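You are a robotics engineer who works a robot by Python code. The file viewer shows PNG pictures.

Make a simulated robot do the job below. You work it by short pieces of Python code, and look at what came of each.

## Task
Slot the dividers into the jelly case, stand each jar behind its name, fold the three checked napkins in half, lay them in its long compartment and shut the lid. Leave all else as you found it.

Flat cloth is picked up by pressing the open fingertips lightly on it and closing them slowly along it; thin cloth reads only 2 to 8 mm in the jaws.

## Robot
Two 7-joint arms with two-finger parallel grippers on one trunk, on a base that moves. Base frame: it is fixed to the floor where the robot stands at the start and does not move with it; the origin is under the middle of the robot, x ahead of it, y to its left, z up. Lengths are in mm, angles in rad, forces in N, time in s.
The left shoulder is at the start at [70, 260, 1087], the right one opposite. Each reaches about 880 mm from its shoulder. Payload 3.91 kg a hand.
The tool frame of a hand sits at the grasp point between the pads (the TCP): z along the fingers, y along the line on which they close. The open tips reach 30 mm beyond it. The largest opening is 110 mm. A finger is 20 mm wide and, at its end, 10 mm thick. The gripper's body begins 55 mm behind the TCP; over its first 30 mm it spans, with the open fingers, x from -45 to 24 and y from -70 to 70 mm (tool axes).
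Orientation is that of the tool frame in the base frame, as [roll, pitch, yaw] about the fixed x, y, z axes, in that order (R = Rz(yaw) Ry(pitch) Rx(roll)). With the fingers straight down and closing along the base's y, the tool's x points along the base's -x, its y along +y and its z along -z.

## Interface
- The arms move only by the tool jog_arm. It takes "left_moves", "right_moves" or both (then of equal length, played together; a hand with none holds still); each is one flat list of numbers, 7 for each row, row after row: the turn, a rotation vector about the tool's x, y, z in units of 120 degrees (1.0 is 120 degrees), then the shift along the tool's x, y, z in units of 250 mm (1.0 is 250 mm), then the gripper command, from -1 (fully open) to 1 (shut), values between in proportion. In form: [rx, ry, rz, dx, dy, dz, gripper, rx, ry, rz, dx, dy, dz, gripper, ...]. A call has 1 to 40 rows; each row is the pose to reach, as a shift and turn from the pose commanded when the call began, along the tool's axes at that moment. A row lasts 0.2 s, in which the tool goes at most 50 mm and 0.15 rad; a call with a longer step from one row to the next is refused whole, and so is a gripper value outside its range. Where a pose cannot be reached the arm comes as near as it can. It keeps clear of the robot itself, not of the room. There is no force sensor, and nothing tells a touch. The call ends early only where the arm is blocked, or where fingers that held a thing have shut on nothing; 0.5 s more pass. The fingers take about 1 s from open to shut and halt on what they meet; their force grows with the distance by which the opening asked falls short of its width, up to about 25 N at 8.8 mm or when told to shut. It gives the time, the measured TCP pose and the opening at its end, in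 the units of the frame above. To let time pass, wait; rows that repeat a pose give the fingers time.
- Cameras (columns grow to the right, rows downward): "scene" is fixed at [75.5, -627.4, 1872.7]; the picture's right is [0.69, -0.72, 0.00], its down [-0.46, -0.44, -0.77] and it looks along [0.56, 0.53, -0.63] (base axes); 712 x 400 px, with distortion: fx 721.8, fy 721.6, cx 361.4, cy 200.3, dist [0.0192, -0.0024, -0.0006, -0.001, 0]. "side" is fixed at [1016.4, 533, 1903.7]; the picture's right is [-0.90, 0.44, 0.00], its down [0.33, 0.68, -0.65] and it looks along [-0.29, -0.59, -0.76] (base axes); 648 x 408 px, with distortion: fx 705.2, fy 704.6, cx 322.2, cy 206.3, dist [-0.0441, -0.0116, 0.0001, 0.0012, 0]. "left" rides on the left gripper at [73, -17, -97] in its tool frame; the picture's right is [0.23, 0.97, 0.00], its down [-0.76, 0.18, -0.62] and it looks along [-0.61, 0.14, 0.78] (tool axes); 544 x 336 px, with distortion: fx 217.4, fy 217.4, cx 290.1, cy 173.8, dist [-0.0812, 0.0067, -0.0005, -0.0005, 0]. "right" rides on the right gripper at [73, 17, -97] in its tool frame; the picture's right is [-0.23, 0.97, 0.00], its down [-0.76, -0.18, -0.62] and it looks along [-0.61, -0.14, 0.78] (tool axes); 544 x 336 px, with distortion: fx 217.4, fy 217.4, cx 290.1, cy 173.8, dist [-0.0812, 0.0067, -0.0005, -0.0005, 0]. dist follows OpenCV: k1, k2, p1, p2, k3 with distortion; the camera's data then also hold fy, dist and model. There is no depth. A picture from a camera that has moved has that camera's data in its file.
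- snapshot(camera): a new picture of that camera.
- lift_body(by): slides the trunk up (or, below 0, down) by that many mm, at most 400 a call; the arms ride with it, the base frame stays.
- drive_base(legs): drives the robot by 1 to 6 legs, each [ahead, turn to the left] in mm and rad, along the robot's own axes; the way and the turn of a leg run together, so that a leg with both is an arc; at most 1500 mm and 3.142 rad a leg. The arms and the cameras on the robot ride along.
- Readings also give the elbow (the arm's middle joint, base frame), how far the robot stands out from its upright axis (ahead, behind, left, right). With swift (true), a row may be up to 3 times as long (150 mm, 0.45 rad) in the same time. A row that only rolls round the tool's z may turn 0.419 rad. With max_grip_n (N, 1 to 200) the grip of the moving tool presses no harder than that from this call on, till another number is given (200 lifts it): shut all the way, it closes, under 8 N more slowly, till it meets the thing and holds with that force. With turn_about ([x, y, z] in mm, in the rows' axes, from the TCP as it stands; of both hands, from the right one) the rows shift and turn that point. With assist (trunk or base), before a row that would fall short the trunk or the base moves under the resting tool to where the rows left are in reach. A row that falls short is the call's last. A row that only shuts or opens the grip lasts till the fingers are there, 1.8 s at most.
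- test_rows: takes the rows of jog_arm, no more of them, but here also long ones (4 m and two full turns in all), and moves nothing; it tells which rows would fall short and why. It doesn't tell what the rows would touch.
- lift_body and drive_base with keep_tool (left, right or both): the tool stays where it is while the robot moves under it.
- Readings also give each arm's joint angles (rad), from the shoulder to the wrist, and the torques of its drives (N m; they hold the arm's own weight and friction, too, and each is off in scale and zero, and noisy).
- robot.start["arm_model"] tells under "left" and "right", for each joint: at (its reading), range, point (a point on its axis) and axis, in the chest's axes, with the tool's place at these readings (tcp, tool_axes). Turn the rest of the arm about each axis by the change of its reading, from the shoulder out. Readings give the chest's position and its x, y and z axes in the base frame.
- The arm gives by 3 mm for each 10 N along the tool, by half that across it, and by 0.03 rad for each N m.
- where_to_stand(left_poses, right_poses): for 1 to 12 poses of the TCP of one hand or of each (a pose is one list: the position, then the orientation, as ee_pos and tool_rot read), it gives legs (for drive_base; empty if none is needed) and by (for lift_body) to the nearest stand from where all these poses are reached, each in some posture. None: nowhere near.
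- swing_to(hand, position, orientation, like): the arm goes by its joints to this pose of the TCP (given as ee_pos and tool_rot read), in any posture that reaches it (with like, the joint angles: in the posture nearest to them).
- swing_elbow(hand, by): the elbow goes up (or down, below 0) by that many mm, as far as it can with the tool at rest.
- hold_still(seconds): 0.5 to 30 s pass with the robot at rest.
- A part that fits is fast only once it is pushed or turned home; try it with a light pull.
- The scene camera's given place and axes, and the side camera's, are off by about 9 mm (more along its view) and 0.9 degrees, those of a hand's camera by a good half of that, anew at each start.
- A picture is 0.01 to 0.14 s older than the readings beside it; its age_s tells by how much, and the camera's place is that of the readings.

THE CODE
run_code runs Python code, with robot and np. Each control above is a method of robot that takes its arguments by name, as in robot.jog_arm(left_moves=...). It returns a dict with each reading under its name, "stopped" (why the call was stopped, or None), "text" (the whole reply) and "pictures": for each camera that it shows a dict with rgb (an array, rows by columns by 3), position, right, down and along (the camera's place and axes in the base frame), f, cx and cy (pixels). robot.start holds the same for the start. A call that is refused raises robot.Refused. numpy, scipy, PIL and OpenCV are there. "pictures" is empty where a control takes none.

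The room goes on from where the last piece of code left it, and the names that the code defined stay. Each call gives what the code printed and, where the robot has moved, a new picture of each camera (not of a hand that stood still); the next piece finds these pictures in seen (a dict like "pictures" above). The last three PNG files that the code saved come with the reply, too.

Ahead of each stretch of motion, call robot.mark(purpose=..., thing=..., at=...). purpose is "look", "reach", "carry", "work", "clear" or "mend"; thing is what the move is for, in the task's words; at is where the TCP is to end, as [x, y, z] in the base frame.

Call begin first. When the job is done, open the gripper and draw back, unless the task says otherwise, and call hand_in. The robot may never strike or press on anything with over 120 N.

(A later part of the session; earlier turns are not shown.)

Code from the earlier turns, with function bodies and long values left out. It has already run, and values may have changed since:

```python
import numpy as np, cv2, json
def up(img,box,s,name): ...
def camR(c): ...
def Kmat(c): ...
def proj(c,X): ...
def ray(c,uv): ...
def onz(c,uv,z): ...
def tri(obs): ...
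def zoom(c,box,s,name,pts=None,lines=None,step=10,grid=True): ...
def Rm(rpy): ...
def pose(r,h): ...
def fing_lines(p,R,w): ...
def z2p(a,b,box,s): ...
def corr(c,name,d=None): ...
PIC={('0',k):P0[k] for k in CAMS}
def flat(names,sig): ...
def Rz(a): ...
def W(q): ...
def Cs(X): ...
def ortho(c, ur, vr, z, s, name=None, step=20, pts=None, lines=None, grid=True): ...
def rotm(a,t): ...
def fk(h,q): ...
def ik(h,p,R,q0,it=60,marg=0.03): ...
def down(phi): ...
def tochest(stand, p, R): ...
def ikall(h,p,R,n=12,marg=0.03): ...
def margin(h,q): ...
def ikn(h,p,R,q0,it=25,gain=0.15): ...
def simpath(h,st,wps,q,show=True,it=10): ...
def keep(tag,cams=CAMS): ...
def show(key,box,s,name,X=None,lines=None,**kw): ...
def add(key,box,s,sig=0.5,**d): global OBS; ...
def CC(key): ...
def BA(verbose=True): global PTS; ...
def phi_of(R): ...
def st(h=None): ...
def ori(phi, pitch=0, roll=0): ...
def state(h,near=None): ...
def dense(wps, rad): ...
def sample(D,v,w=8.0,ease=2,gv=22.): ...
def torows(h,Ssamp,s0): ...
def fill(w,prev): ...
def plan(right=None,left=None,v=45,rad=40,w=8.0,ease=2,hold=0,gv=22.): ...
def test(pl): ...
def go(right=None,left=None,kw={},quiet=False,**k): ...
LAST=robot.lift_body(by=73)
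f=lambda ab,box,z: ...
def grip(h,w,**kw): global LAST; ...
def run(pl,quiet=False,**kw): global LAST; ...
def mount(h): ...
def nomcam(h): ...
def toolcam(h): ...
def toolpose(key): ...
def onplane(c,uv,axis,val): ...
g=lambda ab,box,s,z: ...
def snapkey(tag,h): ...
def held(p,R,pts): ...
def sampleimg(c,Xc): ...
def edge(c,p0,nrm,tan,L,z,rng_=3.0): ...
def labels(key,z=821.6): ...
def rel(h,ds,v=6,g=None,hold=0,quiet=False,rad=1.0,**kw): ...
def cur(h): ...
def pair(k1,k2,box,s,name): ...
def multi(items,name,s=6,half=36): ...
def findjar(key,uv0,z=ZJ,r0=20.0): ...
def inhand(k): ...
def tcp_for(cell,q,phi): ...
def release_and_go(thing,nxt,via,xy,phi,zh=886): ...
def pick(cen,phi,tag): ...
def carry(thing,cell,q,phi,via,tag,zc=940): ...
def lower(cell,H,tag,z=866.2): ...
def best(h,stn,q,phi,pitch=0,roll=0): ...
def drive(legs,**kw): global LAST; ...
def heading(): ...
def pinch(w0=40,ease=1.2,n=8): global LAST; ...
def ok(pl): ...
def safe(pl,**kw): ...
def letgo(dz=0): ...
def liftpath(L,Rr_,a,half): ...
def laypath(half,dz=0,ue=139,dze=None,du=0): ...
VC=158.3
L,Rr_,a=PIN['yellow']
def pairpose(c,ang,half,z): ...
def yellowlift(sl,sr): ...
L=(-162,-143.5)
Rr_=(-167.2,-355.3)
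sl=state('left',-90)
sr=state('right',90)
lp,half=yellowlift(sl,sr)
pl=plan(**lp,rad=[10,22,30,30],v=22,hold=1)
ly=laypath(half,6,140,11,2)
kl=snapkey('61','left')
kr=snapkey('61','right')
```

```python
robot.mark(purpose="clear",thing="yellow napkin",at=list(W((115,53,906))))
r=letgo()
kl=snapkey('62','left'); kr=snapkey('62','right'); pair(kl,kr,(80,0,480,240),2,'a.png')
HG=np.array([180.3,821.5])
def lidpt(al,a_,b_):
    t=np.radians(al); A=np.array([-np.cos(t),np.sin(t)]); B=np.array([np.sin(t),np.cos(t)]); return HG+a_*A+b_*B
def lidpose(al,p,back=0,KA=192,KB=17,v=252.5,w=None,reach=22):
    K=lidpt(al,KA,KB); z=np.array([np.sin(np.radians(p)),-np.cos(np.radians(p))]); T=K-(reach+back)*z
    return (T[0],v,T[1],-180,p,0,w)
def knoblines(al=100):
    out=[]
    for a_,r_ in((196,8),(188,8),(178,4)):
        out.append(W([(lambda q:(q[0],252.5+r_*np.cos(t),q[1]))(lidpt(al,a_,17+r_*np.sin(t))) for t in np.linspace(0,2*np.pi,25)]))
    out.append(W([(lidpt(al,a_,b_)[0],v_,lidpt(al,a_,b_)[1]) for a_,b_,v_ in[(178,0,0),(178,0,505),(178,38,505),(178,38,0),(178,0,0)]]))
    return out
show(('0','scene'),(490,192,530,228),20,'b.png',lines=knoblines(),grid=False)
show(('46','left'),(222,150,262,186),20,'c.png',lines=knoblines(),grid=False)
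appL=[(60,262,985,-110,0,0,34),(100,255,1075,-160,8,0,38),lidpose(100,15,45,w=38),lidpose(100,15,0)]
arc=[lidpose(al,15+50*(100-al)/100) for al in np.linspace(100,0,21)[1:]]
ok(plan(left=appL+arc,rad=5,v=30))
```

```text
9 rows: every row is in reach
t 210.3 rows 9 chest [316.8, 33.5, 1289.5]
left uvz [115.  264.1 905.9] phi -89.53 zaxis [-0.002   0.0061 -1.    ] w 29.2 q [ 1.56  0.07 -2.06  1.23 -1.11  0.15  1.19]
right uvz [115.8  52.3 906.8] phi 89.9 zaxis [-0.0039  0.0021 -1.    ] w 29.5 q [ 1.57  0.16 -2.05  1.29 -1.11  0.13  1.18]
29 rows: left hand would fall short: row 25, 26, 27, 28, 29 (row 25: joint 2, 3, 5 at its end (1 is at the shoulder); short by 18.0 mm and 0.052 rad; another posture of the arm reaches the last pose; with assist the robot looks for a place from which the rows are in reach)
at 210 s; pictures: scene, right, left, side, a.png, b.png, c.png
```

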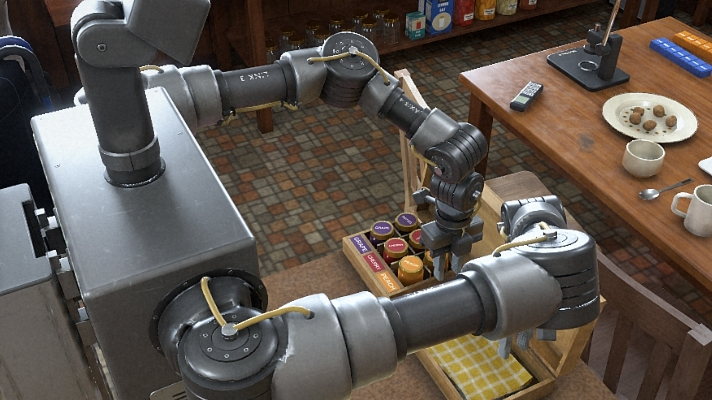

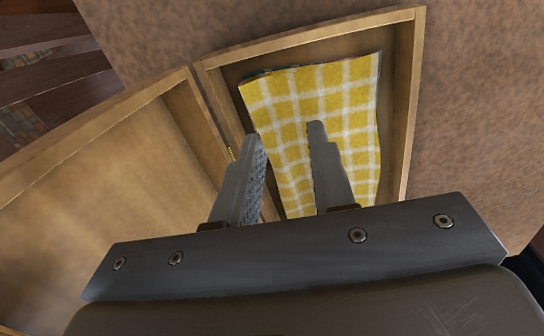

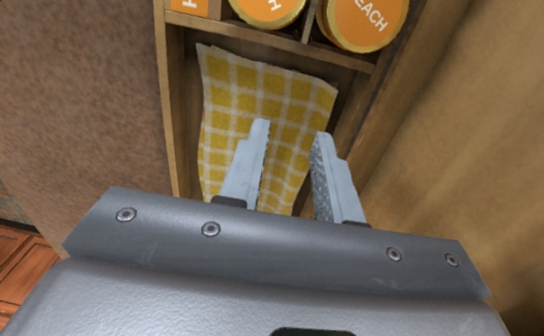

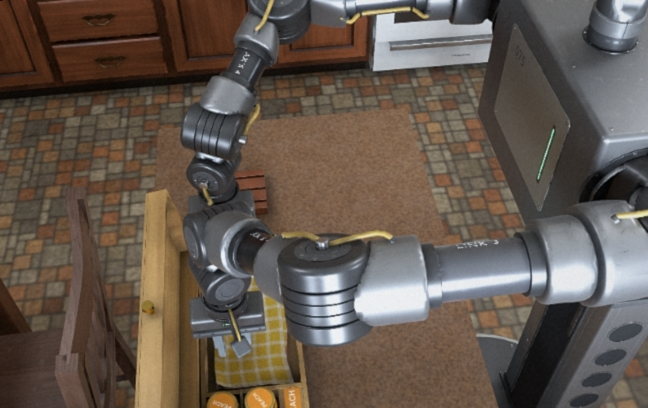

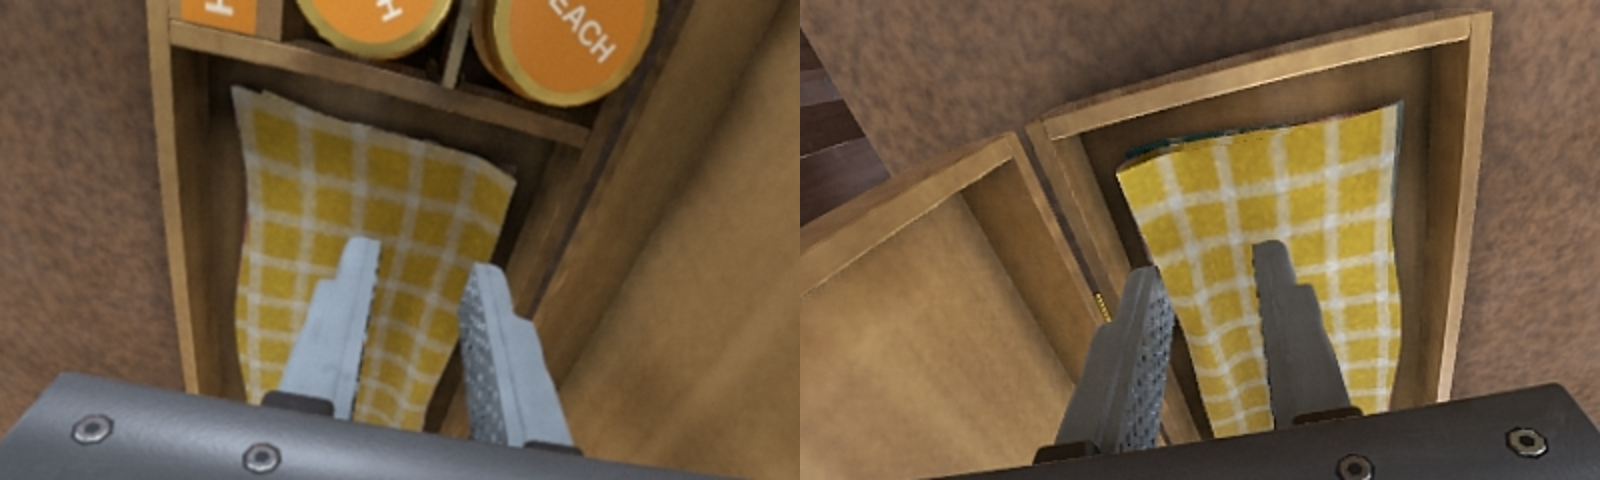

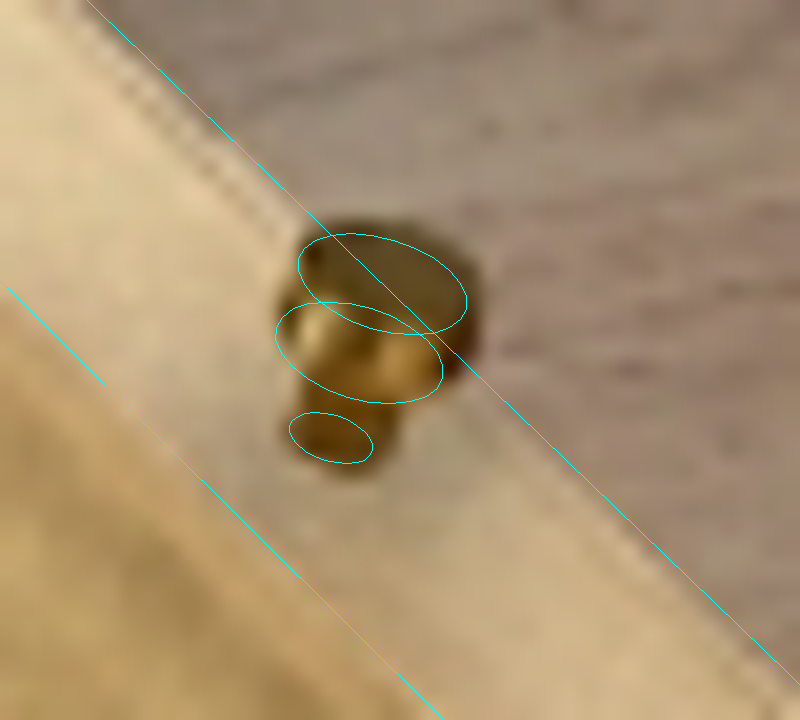

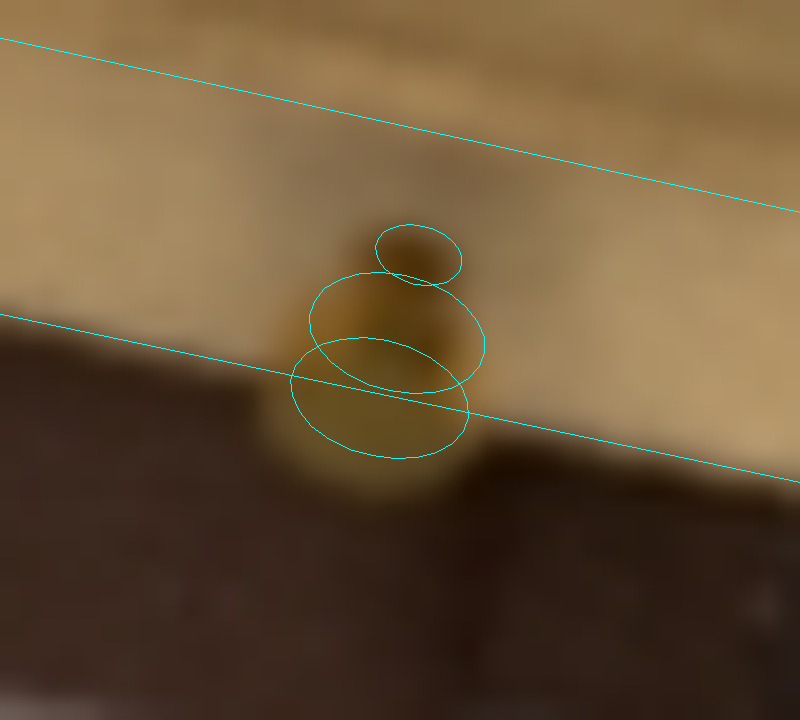

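```python
def lidpose(al,p,back=0,KA=192,KB=18,v=252.0,w=None,reach=22,phi=-180):
    K=lidpt(al,KA,KB); z=np.array([np.sin(np.radians(p)),-np.cos(np.radians(p))]); T=K-(reach+back)*z
    return (T[0],v,T[1],phi,p,0,w)
for p0,p1 in [(15,55),(15,45),(15,35),(20,25)]:
    appL=[(60,262,985,-110,0,0,34),(100,255,1075,-160,8,0,38),lidpose(100,p0,45,w=38),lidpose(100,p0,0)]
    arc=[lidpose(al,p0+(p1-p0)*(100-al)/100) for al in np.linspace(100,0,21)[1:]]
    print('left',p0,p1,end=' '); ok(plan(left=appL+arc,rad=5,v=30))
    print('   my IK end',best('left',(-463.5,168.8,0.5,1290),arc[-1][:3],-180,p1))
for p0,p1 in [(20,65),(25,55),(25,45)]:
    print('   my IK right',best('right',(-463.5,168.8,0.5,1290),lidpose(100,p0)[:3],180,p0)[0],best('right',(-463.5,168.8,0.5,1290),lidpose(0,p1)[:3],180,p1))
```

```text
left 15 55 29 rows: left hand would fall short: row 26, 27, 28, 29 (row 26: joint 2, 3, 5 at its end (1 is at the shoulder); short by 9.0 mm and 0.017 rad; another posture of the arm reaches the last pose; with assist the robot looks for a place from which the rows are in reach)
   my IK end (-1, array([ 1.33118776, -0.40143   , -2.56563   ,  1.87993107, -1.46608   ,
       -0.9499776 ,  1.59530354]))
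left 15 45 29 rows: every row is in reach
   my IK end (-1, array([ 1.42745909, -0.33915013, -2.56563   ,  1.95433871, -1.46608   ,
       -0.99338692,  1.12671454]))
left 15 35 29 rows: every row is in reach
   my IK end (np.float64(0.1704883812175304), array([ 1.44439004, -0.08889779, -2.31397345,  1.96951592, -1.29559162,
       -0.92104989,  0.63556704]))
left 20 25 28 rows: every row is in reach
   my IK end (np.float64(0.3034084406156903), array([ 1.4617269 ,  0.03825171, -2.19226242,  1.94052299, -1.16267156,
       -0.73405157,  0.34338267]))
   my IK right -1 (np.float64(0.12800383784555658), array([ 0.80764784, -0.17657508, -1.77988636,  1.44949122, -1.15510551,
       -1.87912616, -0.21334487]))
   my IK right -1 (-1, array([ 1.18580162, -0.40143   , -2.36446294,  1.39149656, -1.46608   ,
       -1.01084824,  0.97557963]))
   my IK right -1 (-1, array([ 1.28442453, -0.40143   , -2.23003703,  1.48772185, -1.46608   ,
       -0.89150234,  0.70375856]))
at 210 s; pictures: scene, side
```

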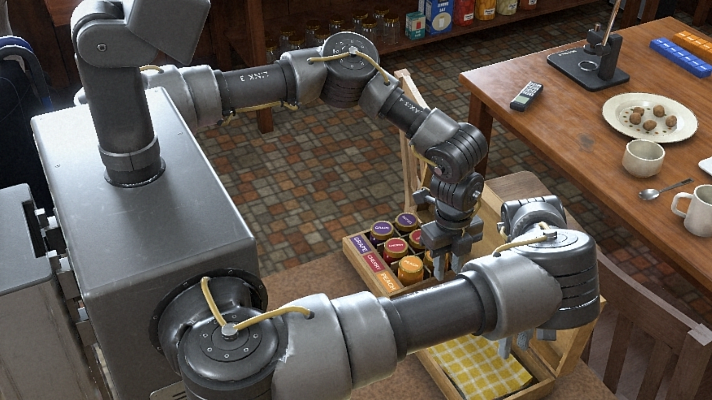

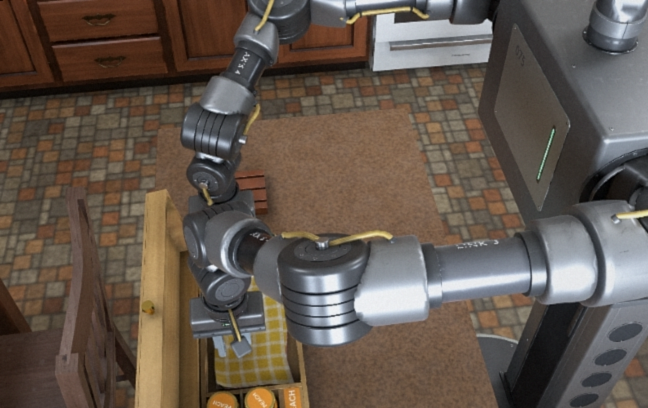

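```python
P0_,P1_=12,40
appL=[(62,262,985,-110,0,0,34),(100,255,1080,-160,6,0,38),lidpose(100,P0_,52,w=38,reach=23),lidpose(100,P0_,32,w=38,reach=23)]
appR=[(65,20,925,90,0,0,30),(-10,-70,950,90,0,0,34),(-55,-115,960,90,0,0,36),(-60,-120,960,90,0,0,36)]
arc=[lidpose(al,P0_+(P1_-P0_)*(100-al)/100,reach=23) for al in np.linspace(100,0,21)]
ok(plan(left=appL+arc,right=appR+[appR[-1]]*len(arc),rad=5,v=30))
robot.mark(purpose="reach",thing="lid knob",at=list(W(lidpose(100,P0_,reach=23)[:3])))
r=safe(plan(left=appL,right=appR,rad=[45,45,12],v=38))
kl=snapkey('63','left'); keep_=snapkey('63','scene'); snapkey('63','side')
def knoblines(al=100,KB=18,v=252.0):
    out=[]
    for a_,r_ in((196,9),(188,9),(178,5)):
        out.append(W([(lambda q:(q[0],v+r_*np.cos(t),q[1]))(lidpt(al,a_,KB+r_*np.sin(t))) for t in np.linspace(0,2*np.pi,25)]))
    for b_ in (0,38): out.append(W([(lidpt(al,178,b_)[0],v_,lidpt(al,178,b_)[1]) for v_ in np.linspace(150,350,21)]))
    return out
show(kl,(230,40,360,170),8,'a.png',lines=knoblines())
```

```text
29 rows: every row is in reach
15 rows: every row is in reach
t 213.8 rows 15 chest [316.7, 33.7, 1289.0]
left uvz [ 219.4  251.8 1061.2] phi 179.65 zaxis [ 0.2099 -0.0039 -0.9777] w 36.1 q [ 1.86 -0.05 -2.23  1.03 -1.01  0.4  -0.42]
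right uvz [ -59.8 -119.4  960.2] phi 90.37 zaxis [-4.0e-04 -2.9e-03 -1.0e+00] w 35.5 q [ 1.73  0.76 -2.09  2.23 -1.18 -0.15  1.41]
at 214 s; pictures: scene, right, left, side, a.png
```

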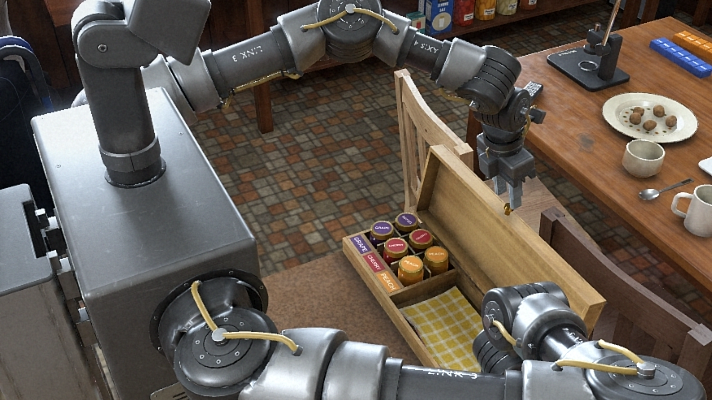

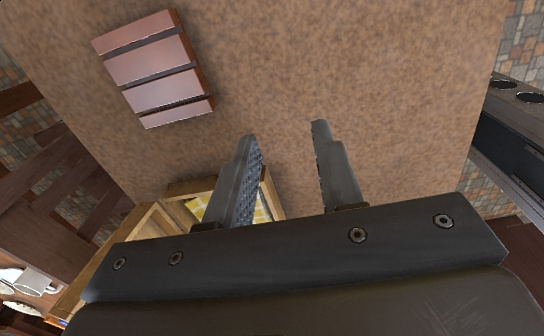

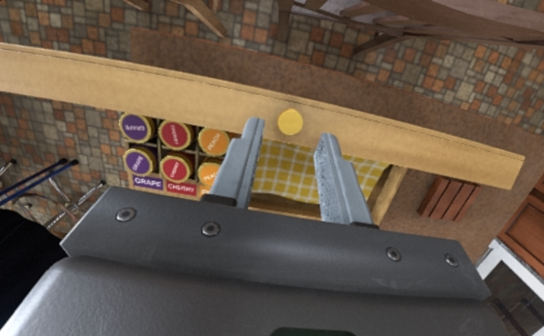

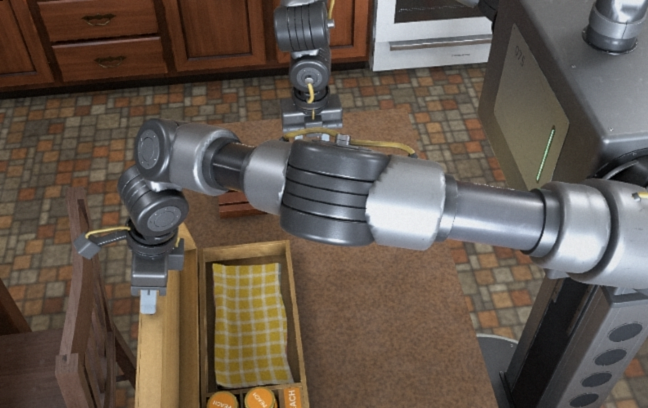

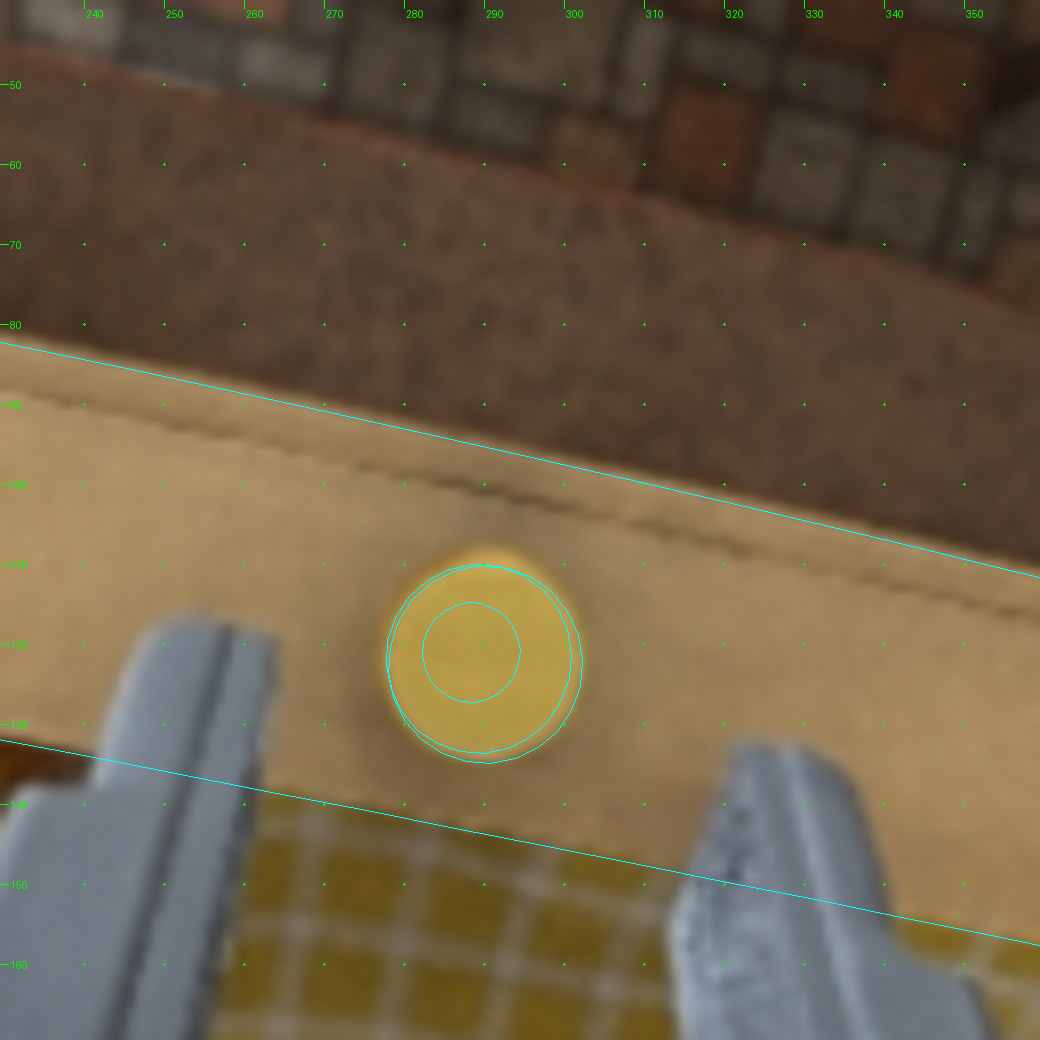

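```python
zoom(PIC[('63','left')],(105,100,265,205),8,'a.png',grid=False)
ortho(CC(('63','side')),(-10,190),(-10,345),797,4,'b.png')
def lp_(al,p,back=0,w=None): return lidpose(al,p,back,KB=18.7,reach=23,w=w,v=251.9)
r=safe(plan(left=[lp_(100,P0_,14,w=34),lp_(100,P0_,0,w=30)],v=12,rad=4))
r=grip('left',0)
kl=snapkey('64','left'); show(kl,(230,60,360,190),7,'c.png',lines=knoblines(KB=18.7))
```

```text
5 rows: every row is in reach
t 215.2 rows 5 chest [316.6, 33.7, 1289.1]
left uvz [ 227.8  252.1 1030. ] phi -179.73 zaxis [ 0.2087 -0.0017 -0.978 ] w 31.1 q [ 1.78 -0.07 -2.22  0.94 -1.01  0.37 -0.46]
left uvz [ 228.   252.  1029.8] phi -179.67 zaxis [ 0.2087 -0.001  -0.978 ] w 19.1 q [ 1.78 -0.07 -2.22  0.93 -1.01  0.37 -0.46]
at 216 s; pictures: scene, left, side, a.png, b.png, c.png
```

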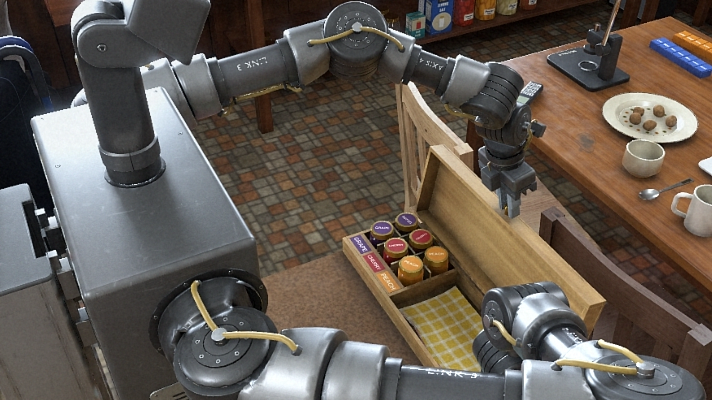

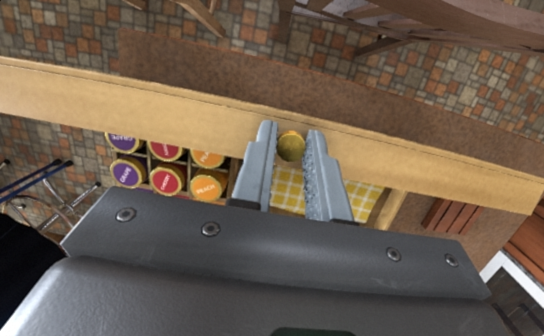

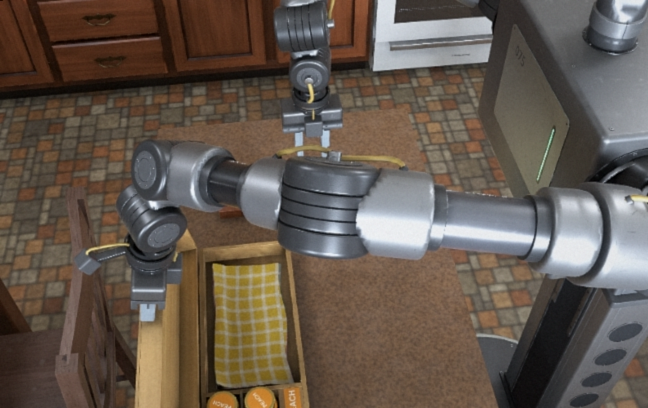

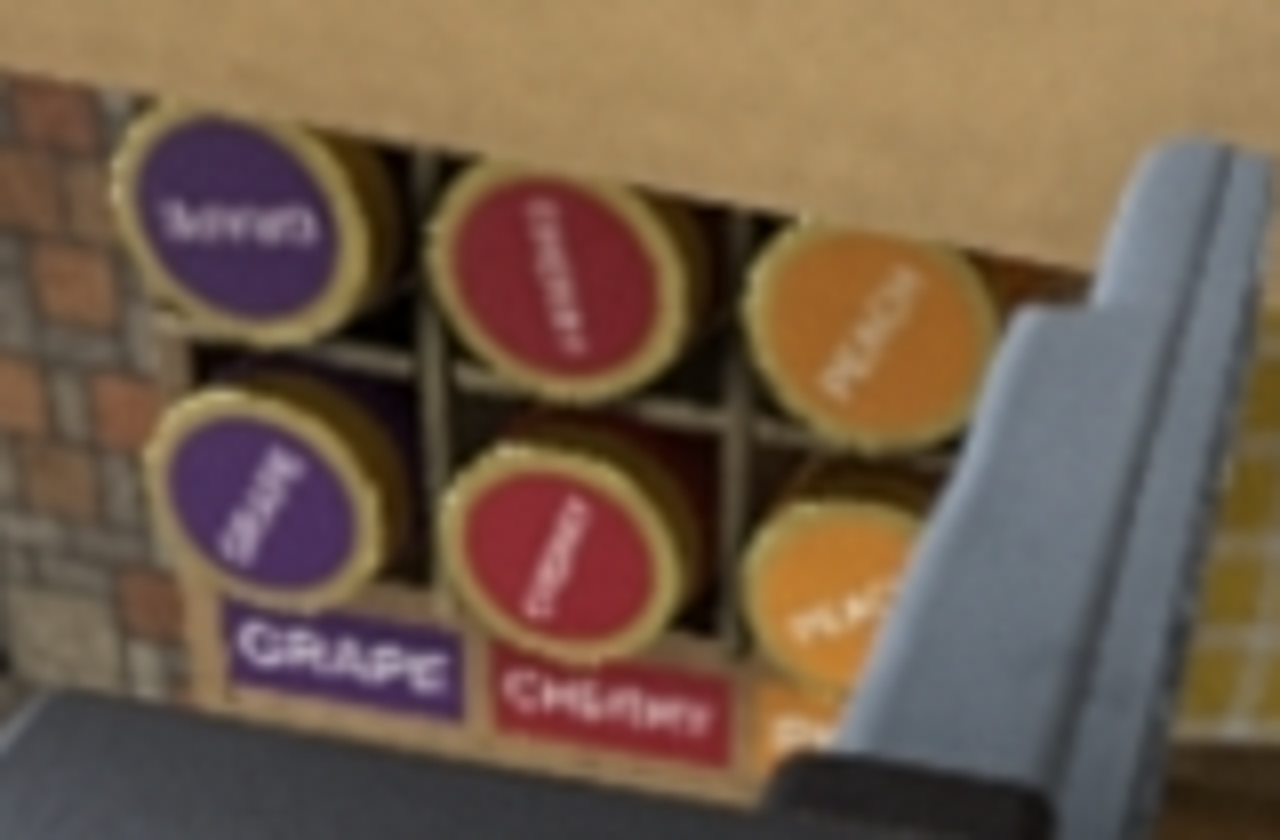

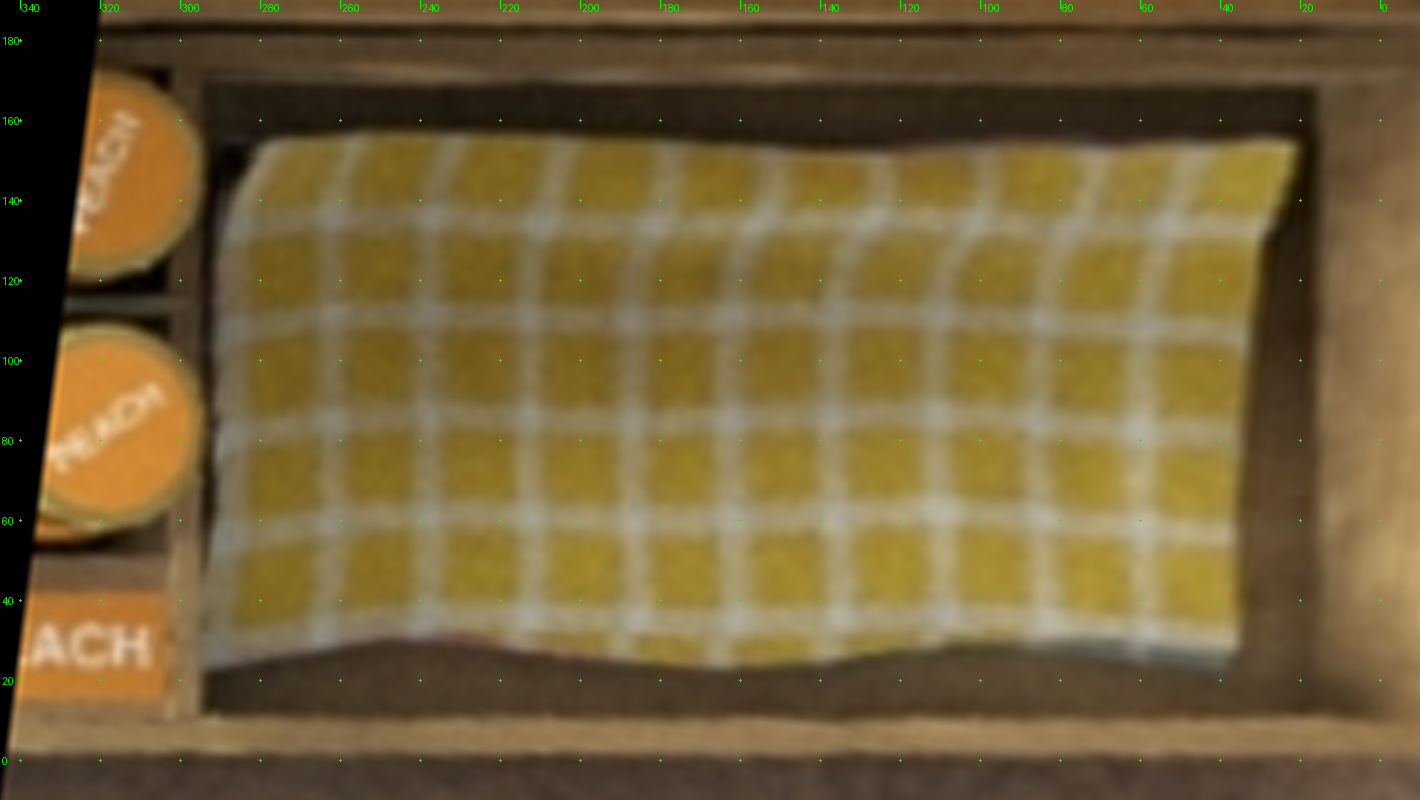

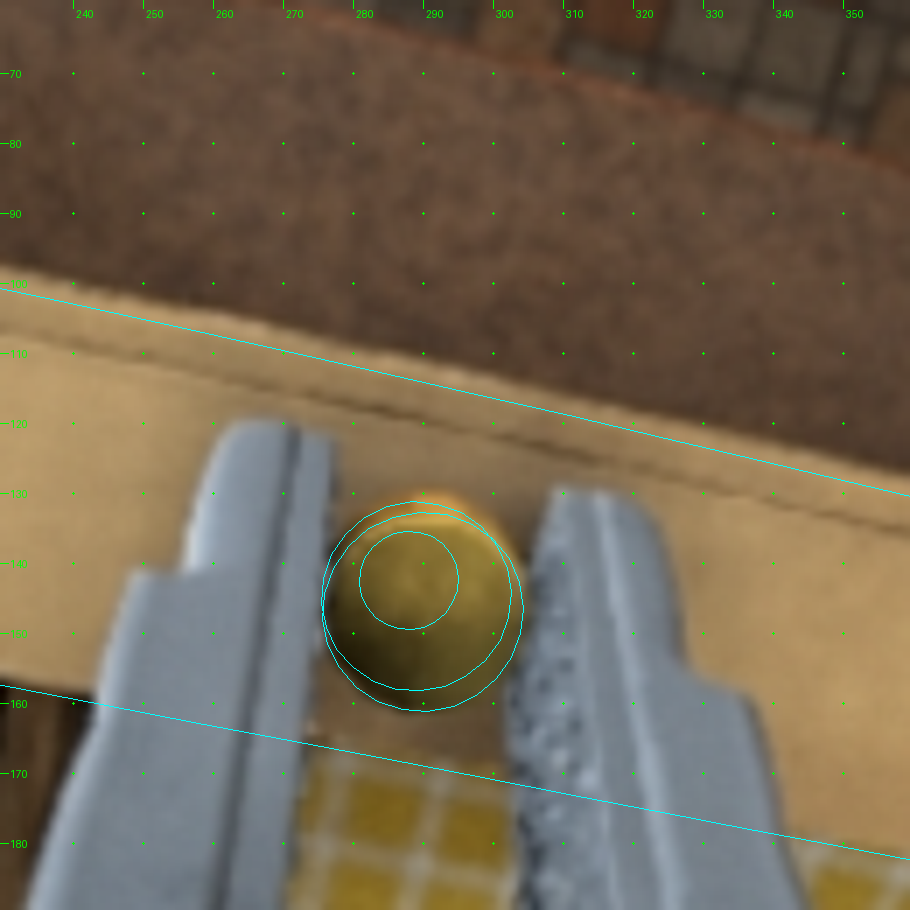

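```python
pit=lambda al:P0_+(P1_-P0_)*(100-al)/100
robot.mark(purpose="work",thing="lid",at=list(W(lp_(0,P1_)[:3])))
r=safe(plan(left=[lp_(al,pit(al)) for al in np.linspace(100,12,23)[1:]],v=16,rad=3))
print(lp_(12,pit(12)),LAST['left_joint torques'])
kl=snapkey('65','left'); show(kl,(200,40,390,200),5,'c.png',lines=knoblines(12,KB=18.7))
```

```text
22 rows: every row is in reach
t 220.8 rows 22 chest [317.2, 33.0, 1288.4]
left uvz [-16.6 252.4 898.2] phi 179.9 zaxis [ 0.5982 -0.0036 -0.8014] w 19.1 q [ 1.58 -0.15 -2.34  2.07 -1.32 -0.86  0.78]
(np.float64(-17.342450367519714), 251.9, np.float64(898.1656286009668), -180, 36.64, 0, None) [19.39, -2.94, 3.0, 3.41, -1.08, 0.24, -0.04]
at 221 s; pictures: scene, left, side, c.png
```

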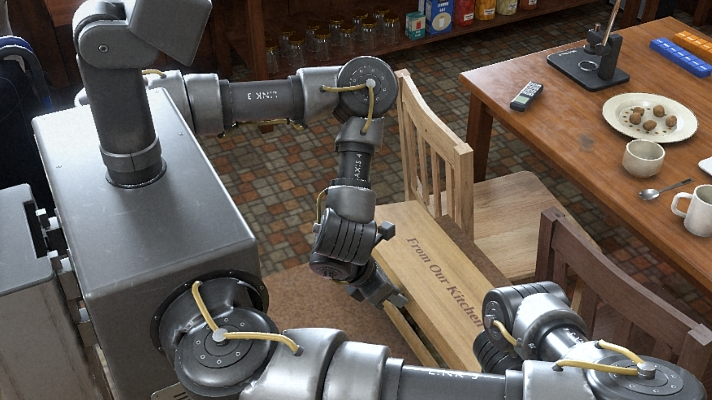

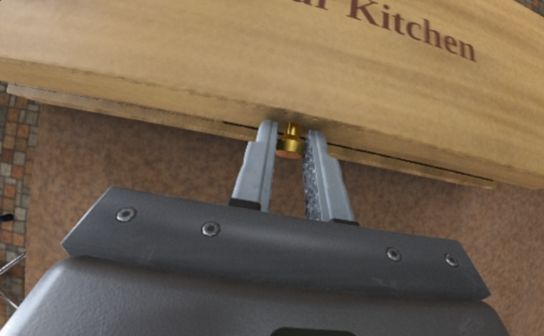

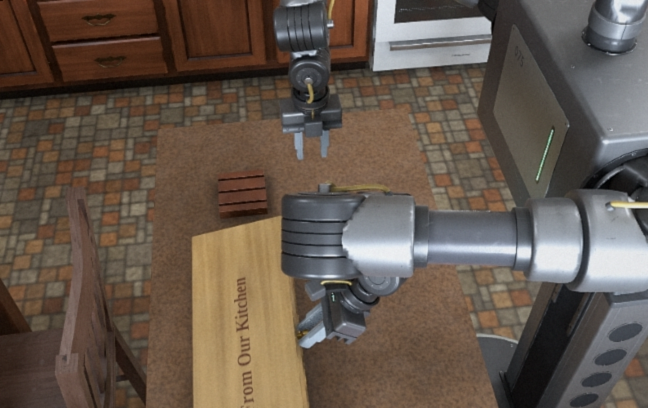

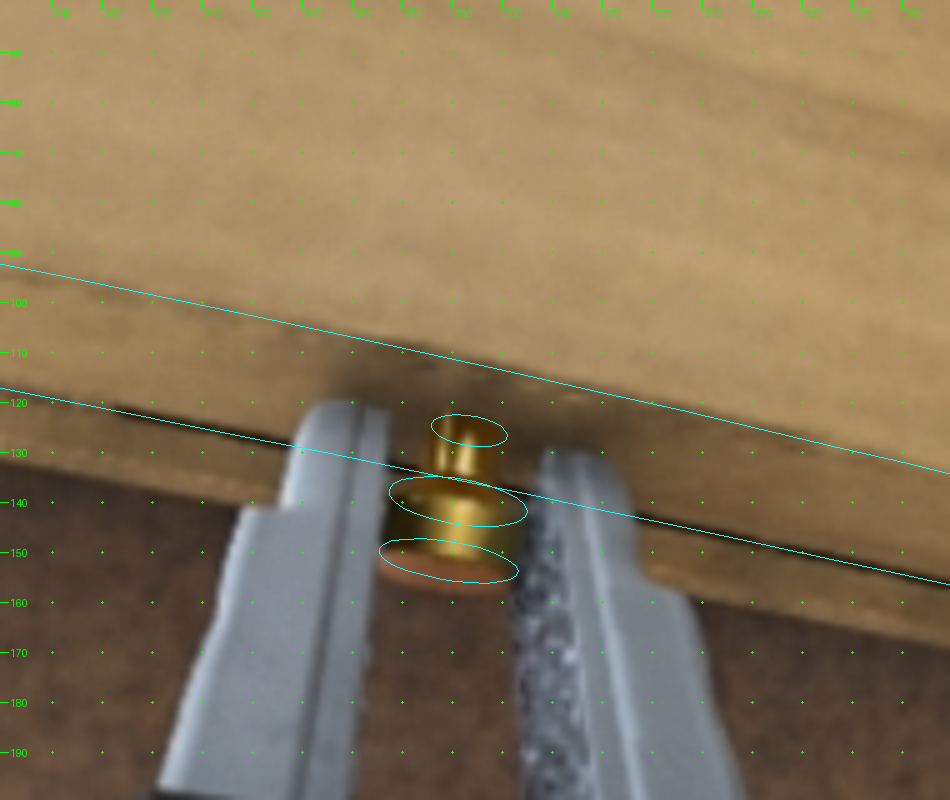

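```python
r=safe(plan(left=[lp_(al,pit(al)) for al in (9,6,3,1,-1.0)],v=7,rad=2,hold=1))
print(lp_(0,pit(0)),lp_(-1,pit(-1)),LAST['left_joint torques'])
kl=snapkey('66','left'); show(kl,(200,40,390,200),5,'c.png',lines=knoblines(0,KB=18.7))
kr=snapkey('66','right'); zoom(PIC[kr],(100,150,320,260),6,'a.png',grid=False)
ks=snapkey('66','scene'); zoom(PIC[ks],(330,190,480,400),5,'b.png',grid=False)
```

```text
10 rows: every row is in reach
t 223.1 rows 10 chest [316.9, 33.4, 1289.2]
left uvz [-26.  252.3 858.5] phi 179.62 zaxis [ 0.6552  0.0028 -0.7555] w 19.1 q [ 1.46 -0.24 -2.46  1.98 -1.4  -0.97  0.92]
(np.float64(-26.48411502279039), 251.9, np.float64(857.8190221917365), -180, 40.0, 0, None) (np.float64(-26.867158399172673), 251.9, np.float64(854.3928531388415), -180, 40.28, 0, None) [12.99, -3.82, 1.98, 4.66, 0.27, 1.27, 0.01]
at 223 s; pictures: scene, left, side, c.png, a.png, b.png
```

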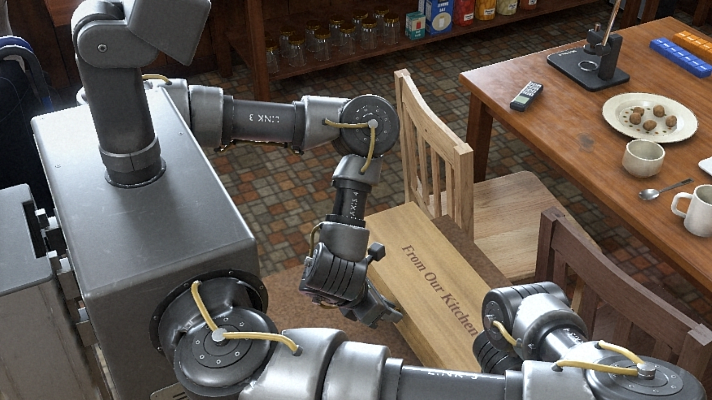

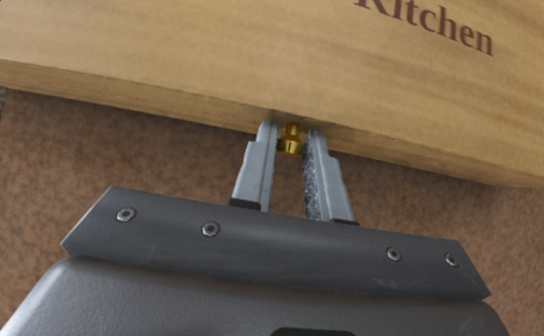

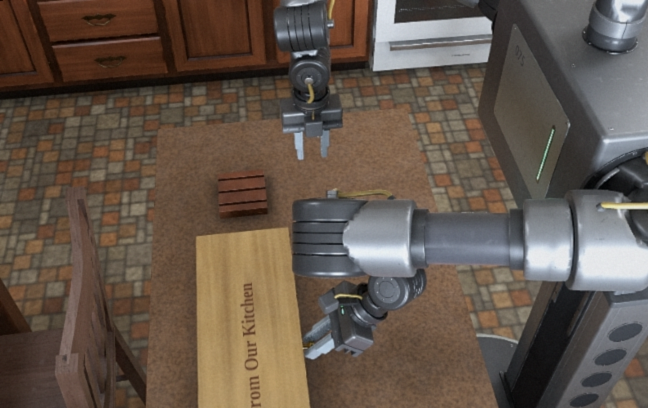

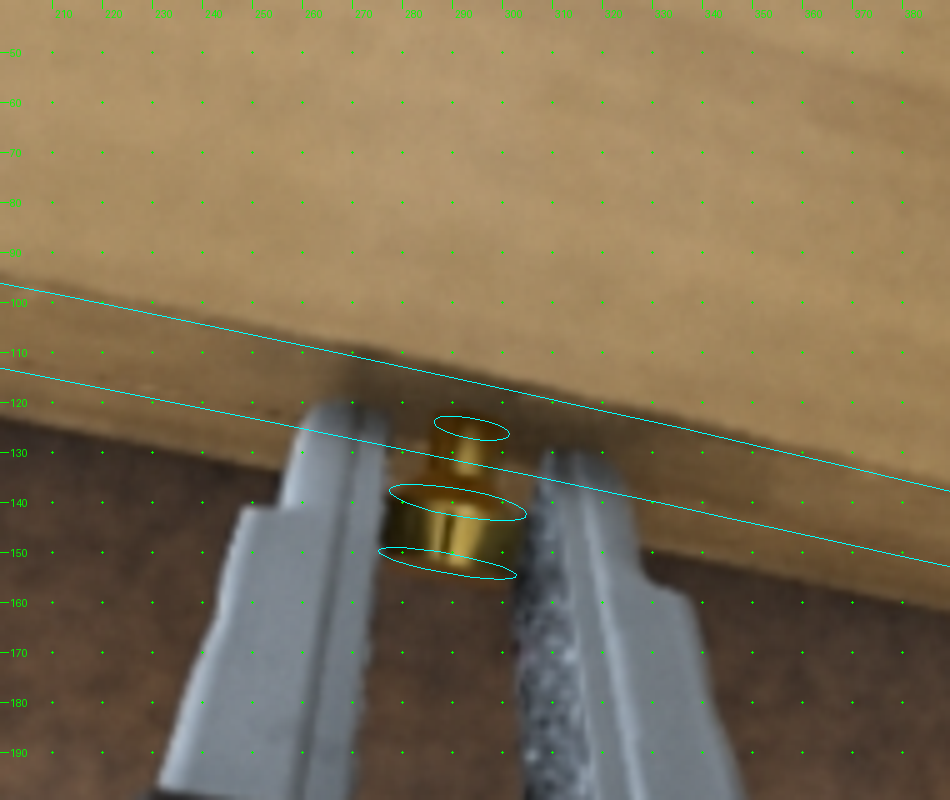

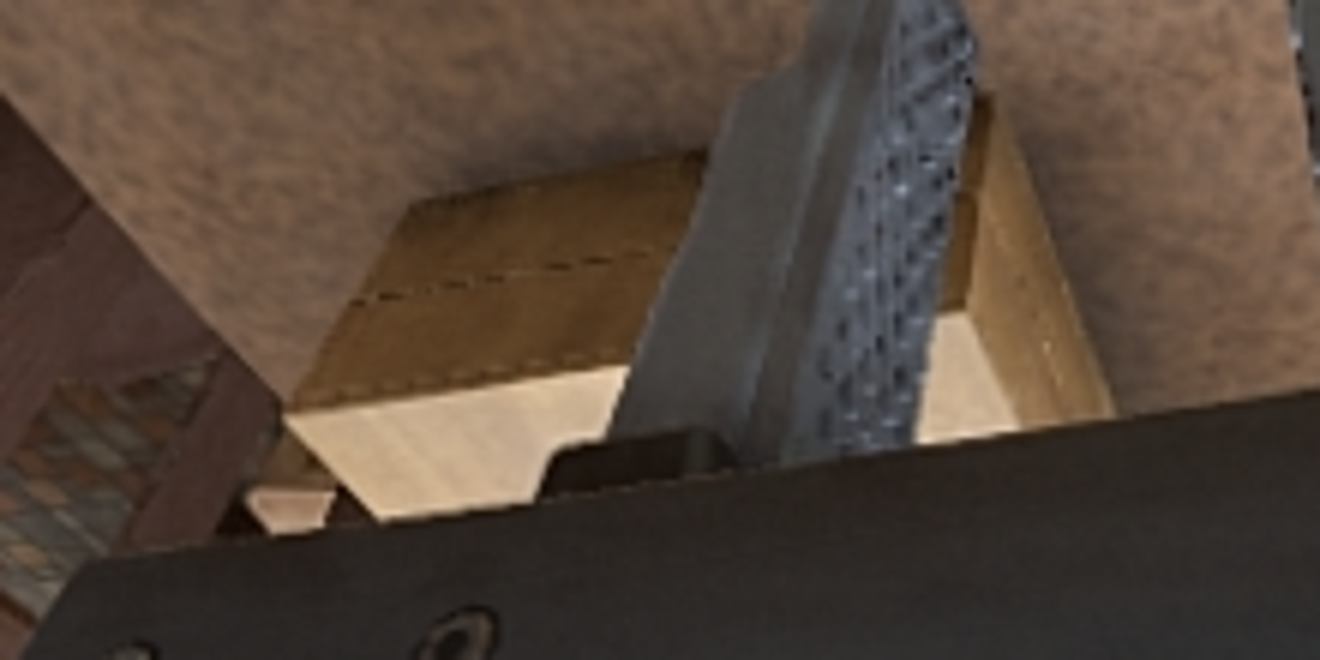

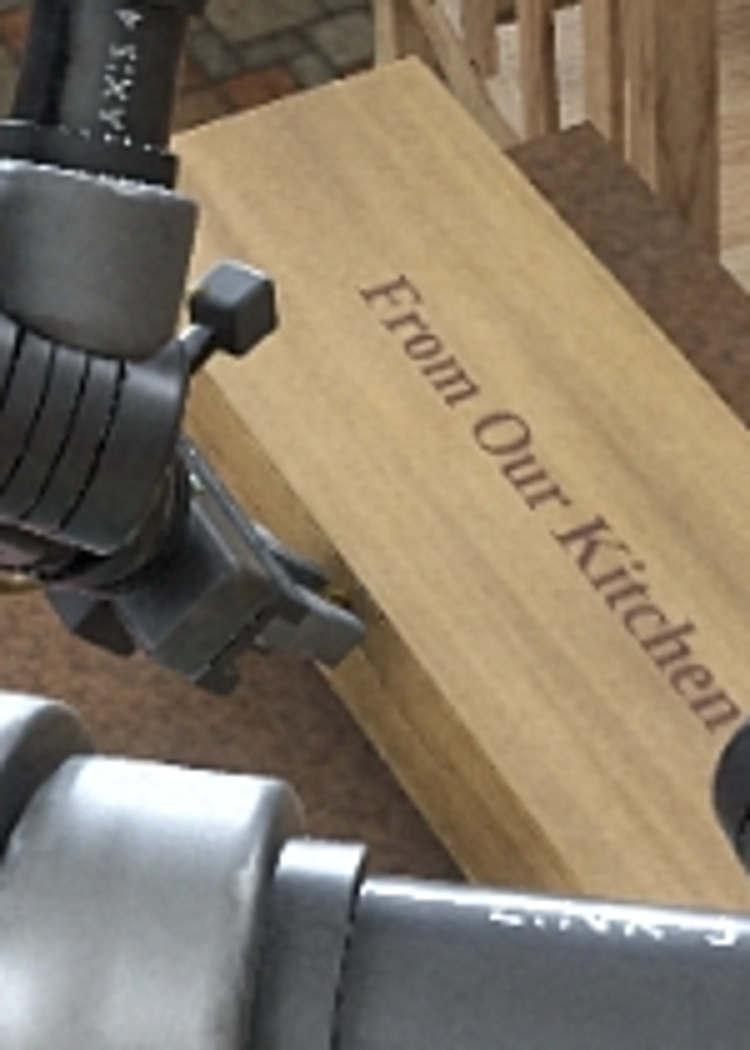

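```python
robot.mark(purpose="clear",thing="lid",at=list(W((-75,275,975))))
r=grip('left',40)
s=state('left',-180)
r=safe(plan(left=[(s[0]-14,s[1],s[2]+20,-180,38,0,44),(-60,260,925,-180,24,0,55),(-75,275,975,-180,10,0,60)],v=28,rad=[10,25]))
kl=snapkey('67','left'); kr=snapkey('67','right'); ks=snapkey('67','scene'); kd=snapkey('67','side')
box=[W([(u,v,z) for u,v in[(1.6,0),(179,0),(180,505),(2.4,505),(1.6,0)]]) for z in (779,820.6,859)]
show(ks,(320,180,600,400),4,'a.png',lines=box,grid=False)
show(kd,(130,110,480,408),3,'b.png',lines=box,grid=False)
zoom(PIC[kr],(100,150,320,260),6,'c.png',grid=False)
# has anything else moved? rack corners, first and last picture
print(np.abs(PIC[kd]['rgb'][205:222,215:240].astype(float)-PIC[('45','side')]['rgb'][205:222,215:240]).mean())
```

```text
left uvz [-28.4 252.2 855.3] phi 179.73 zaxis [ 0.647   0.     -0.7625] w 40.1 q [ 1.45 -0.23 -2.46  1.98 -1.38 -0.97  0.9 ]
7 rows: every row is in reach
t 226.2 rows 7 chest [316.5, 33.6, 1288.6]
left uvz [-74.7 274.5 975. ] phi -179.86 zaxis [ 0.1677  0.0016 -0.9858] w 59.0 q [ 1.78  0.13 -2.07  2.26 -1.15 -0.27  0.49]
28.972549019607843
at 226 s; pictures: scene, left, side, a.png, b.png, c.png
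```

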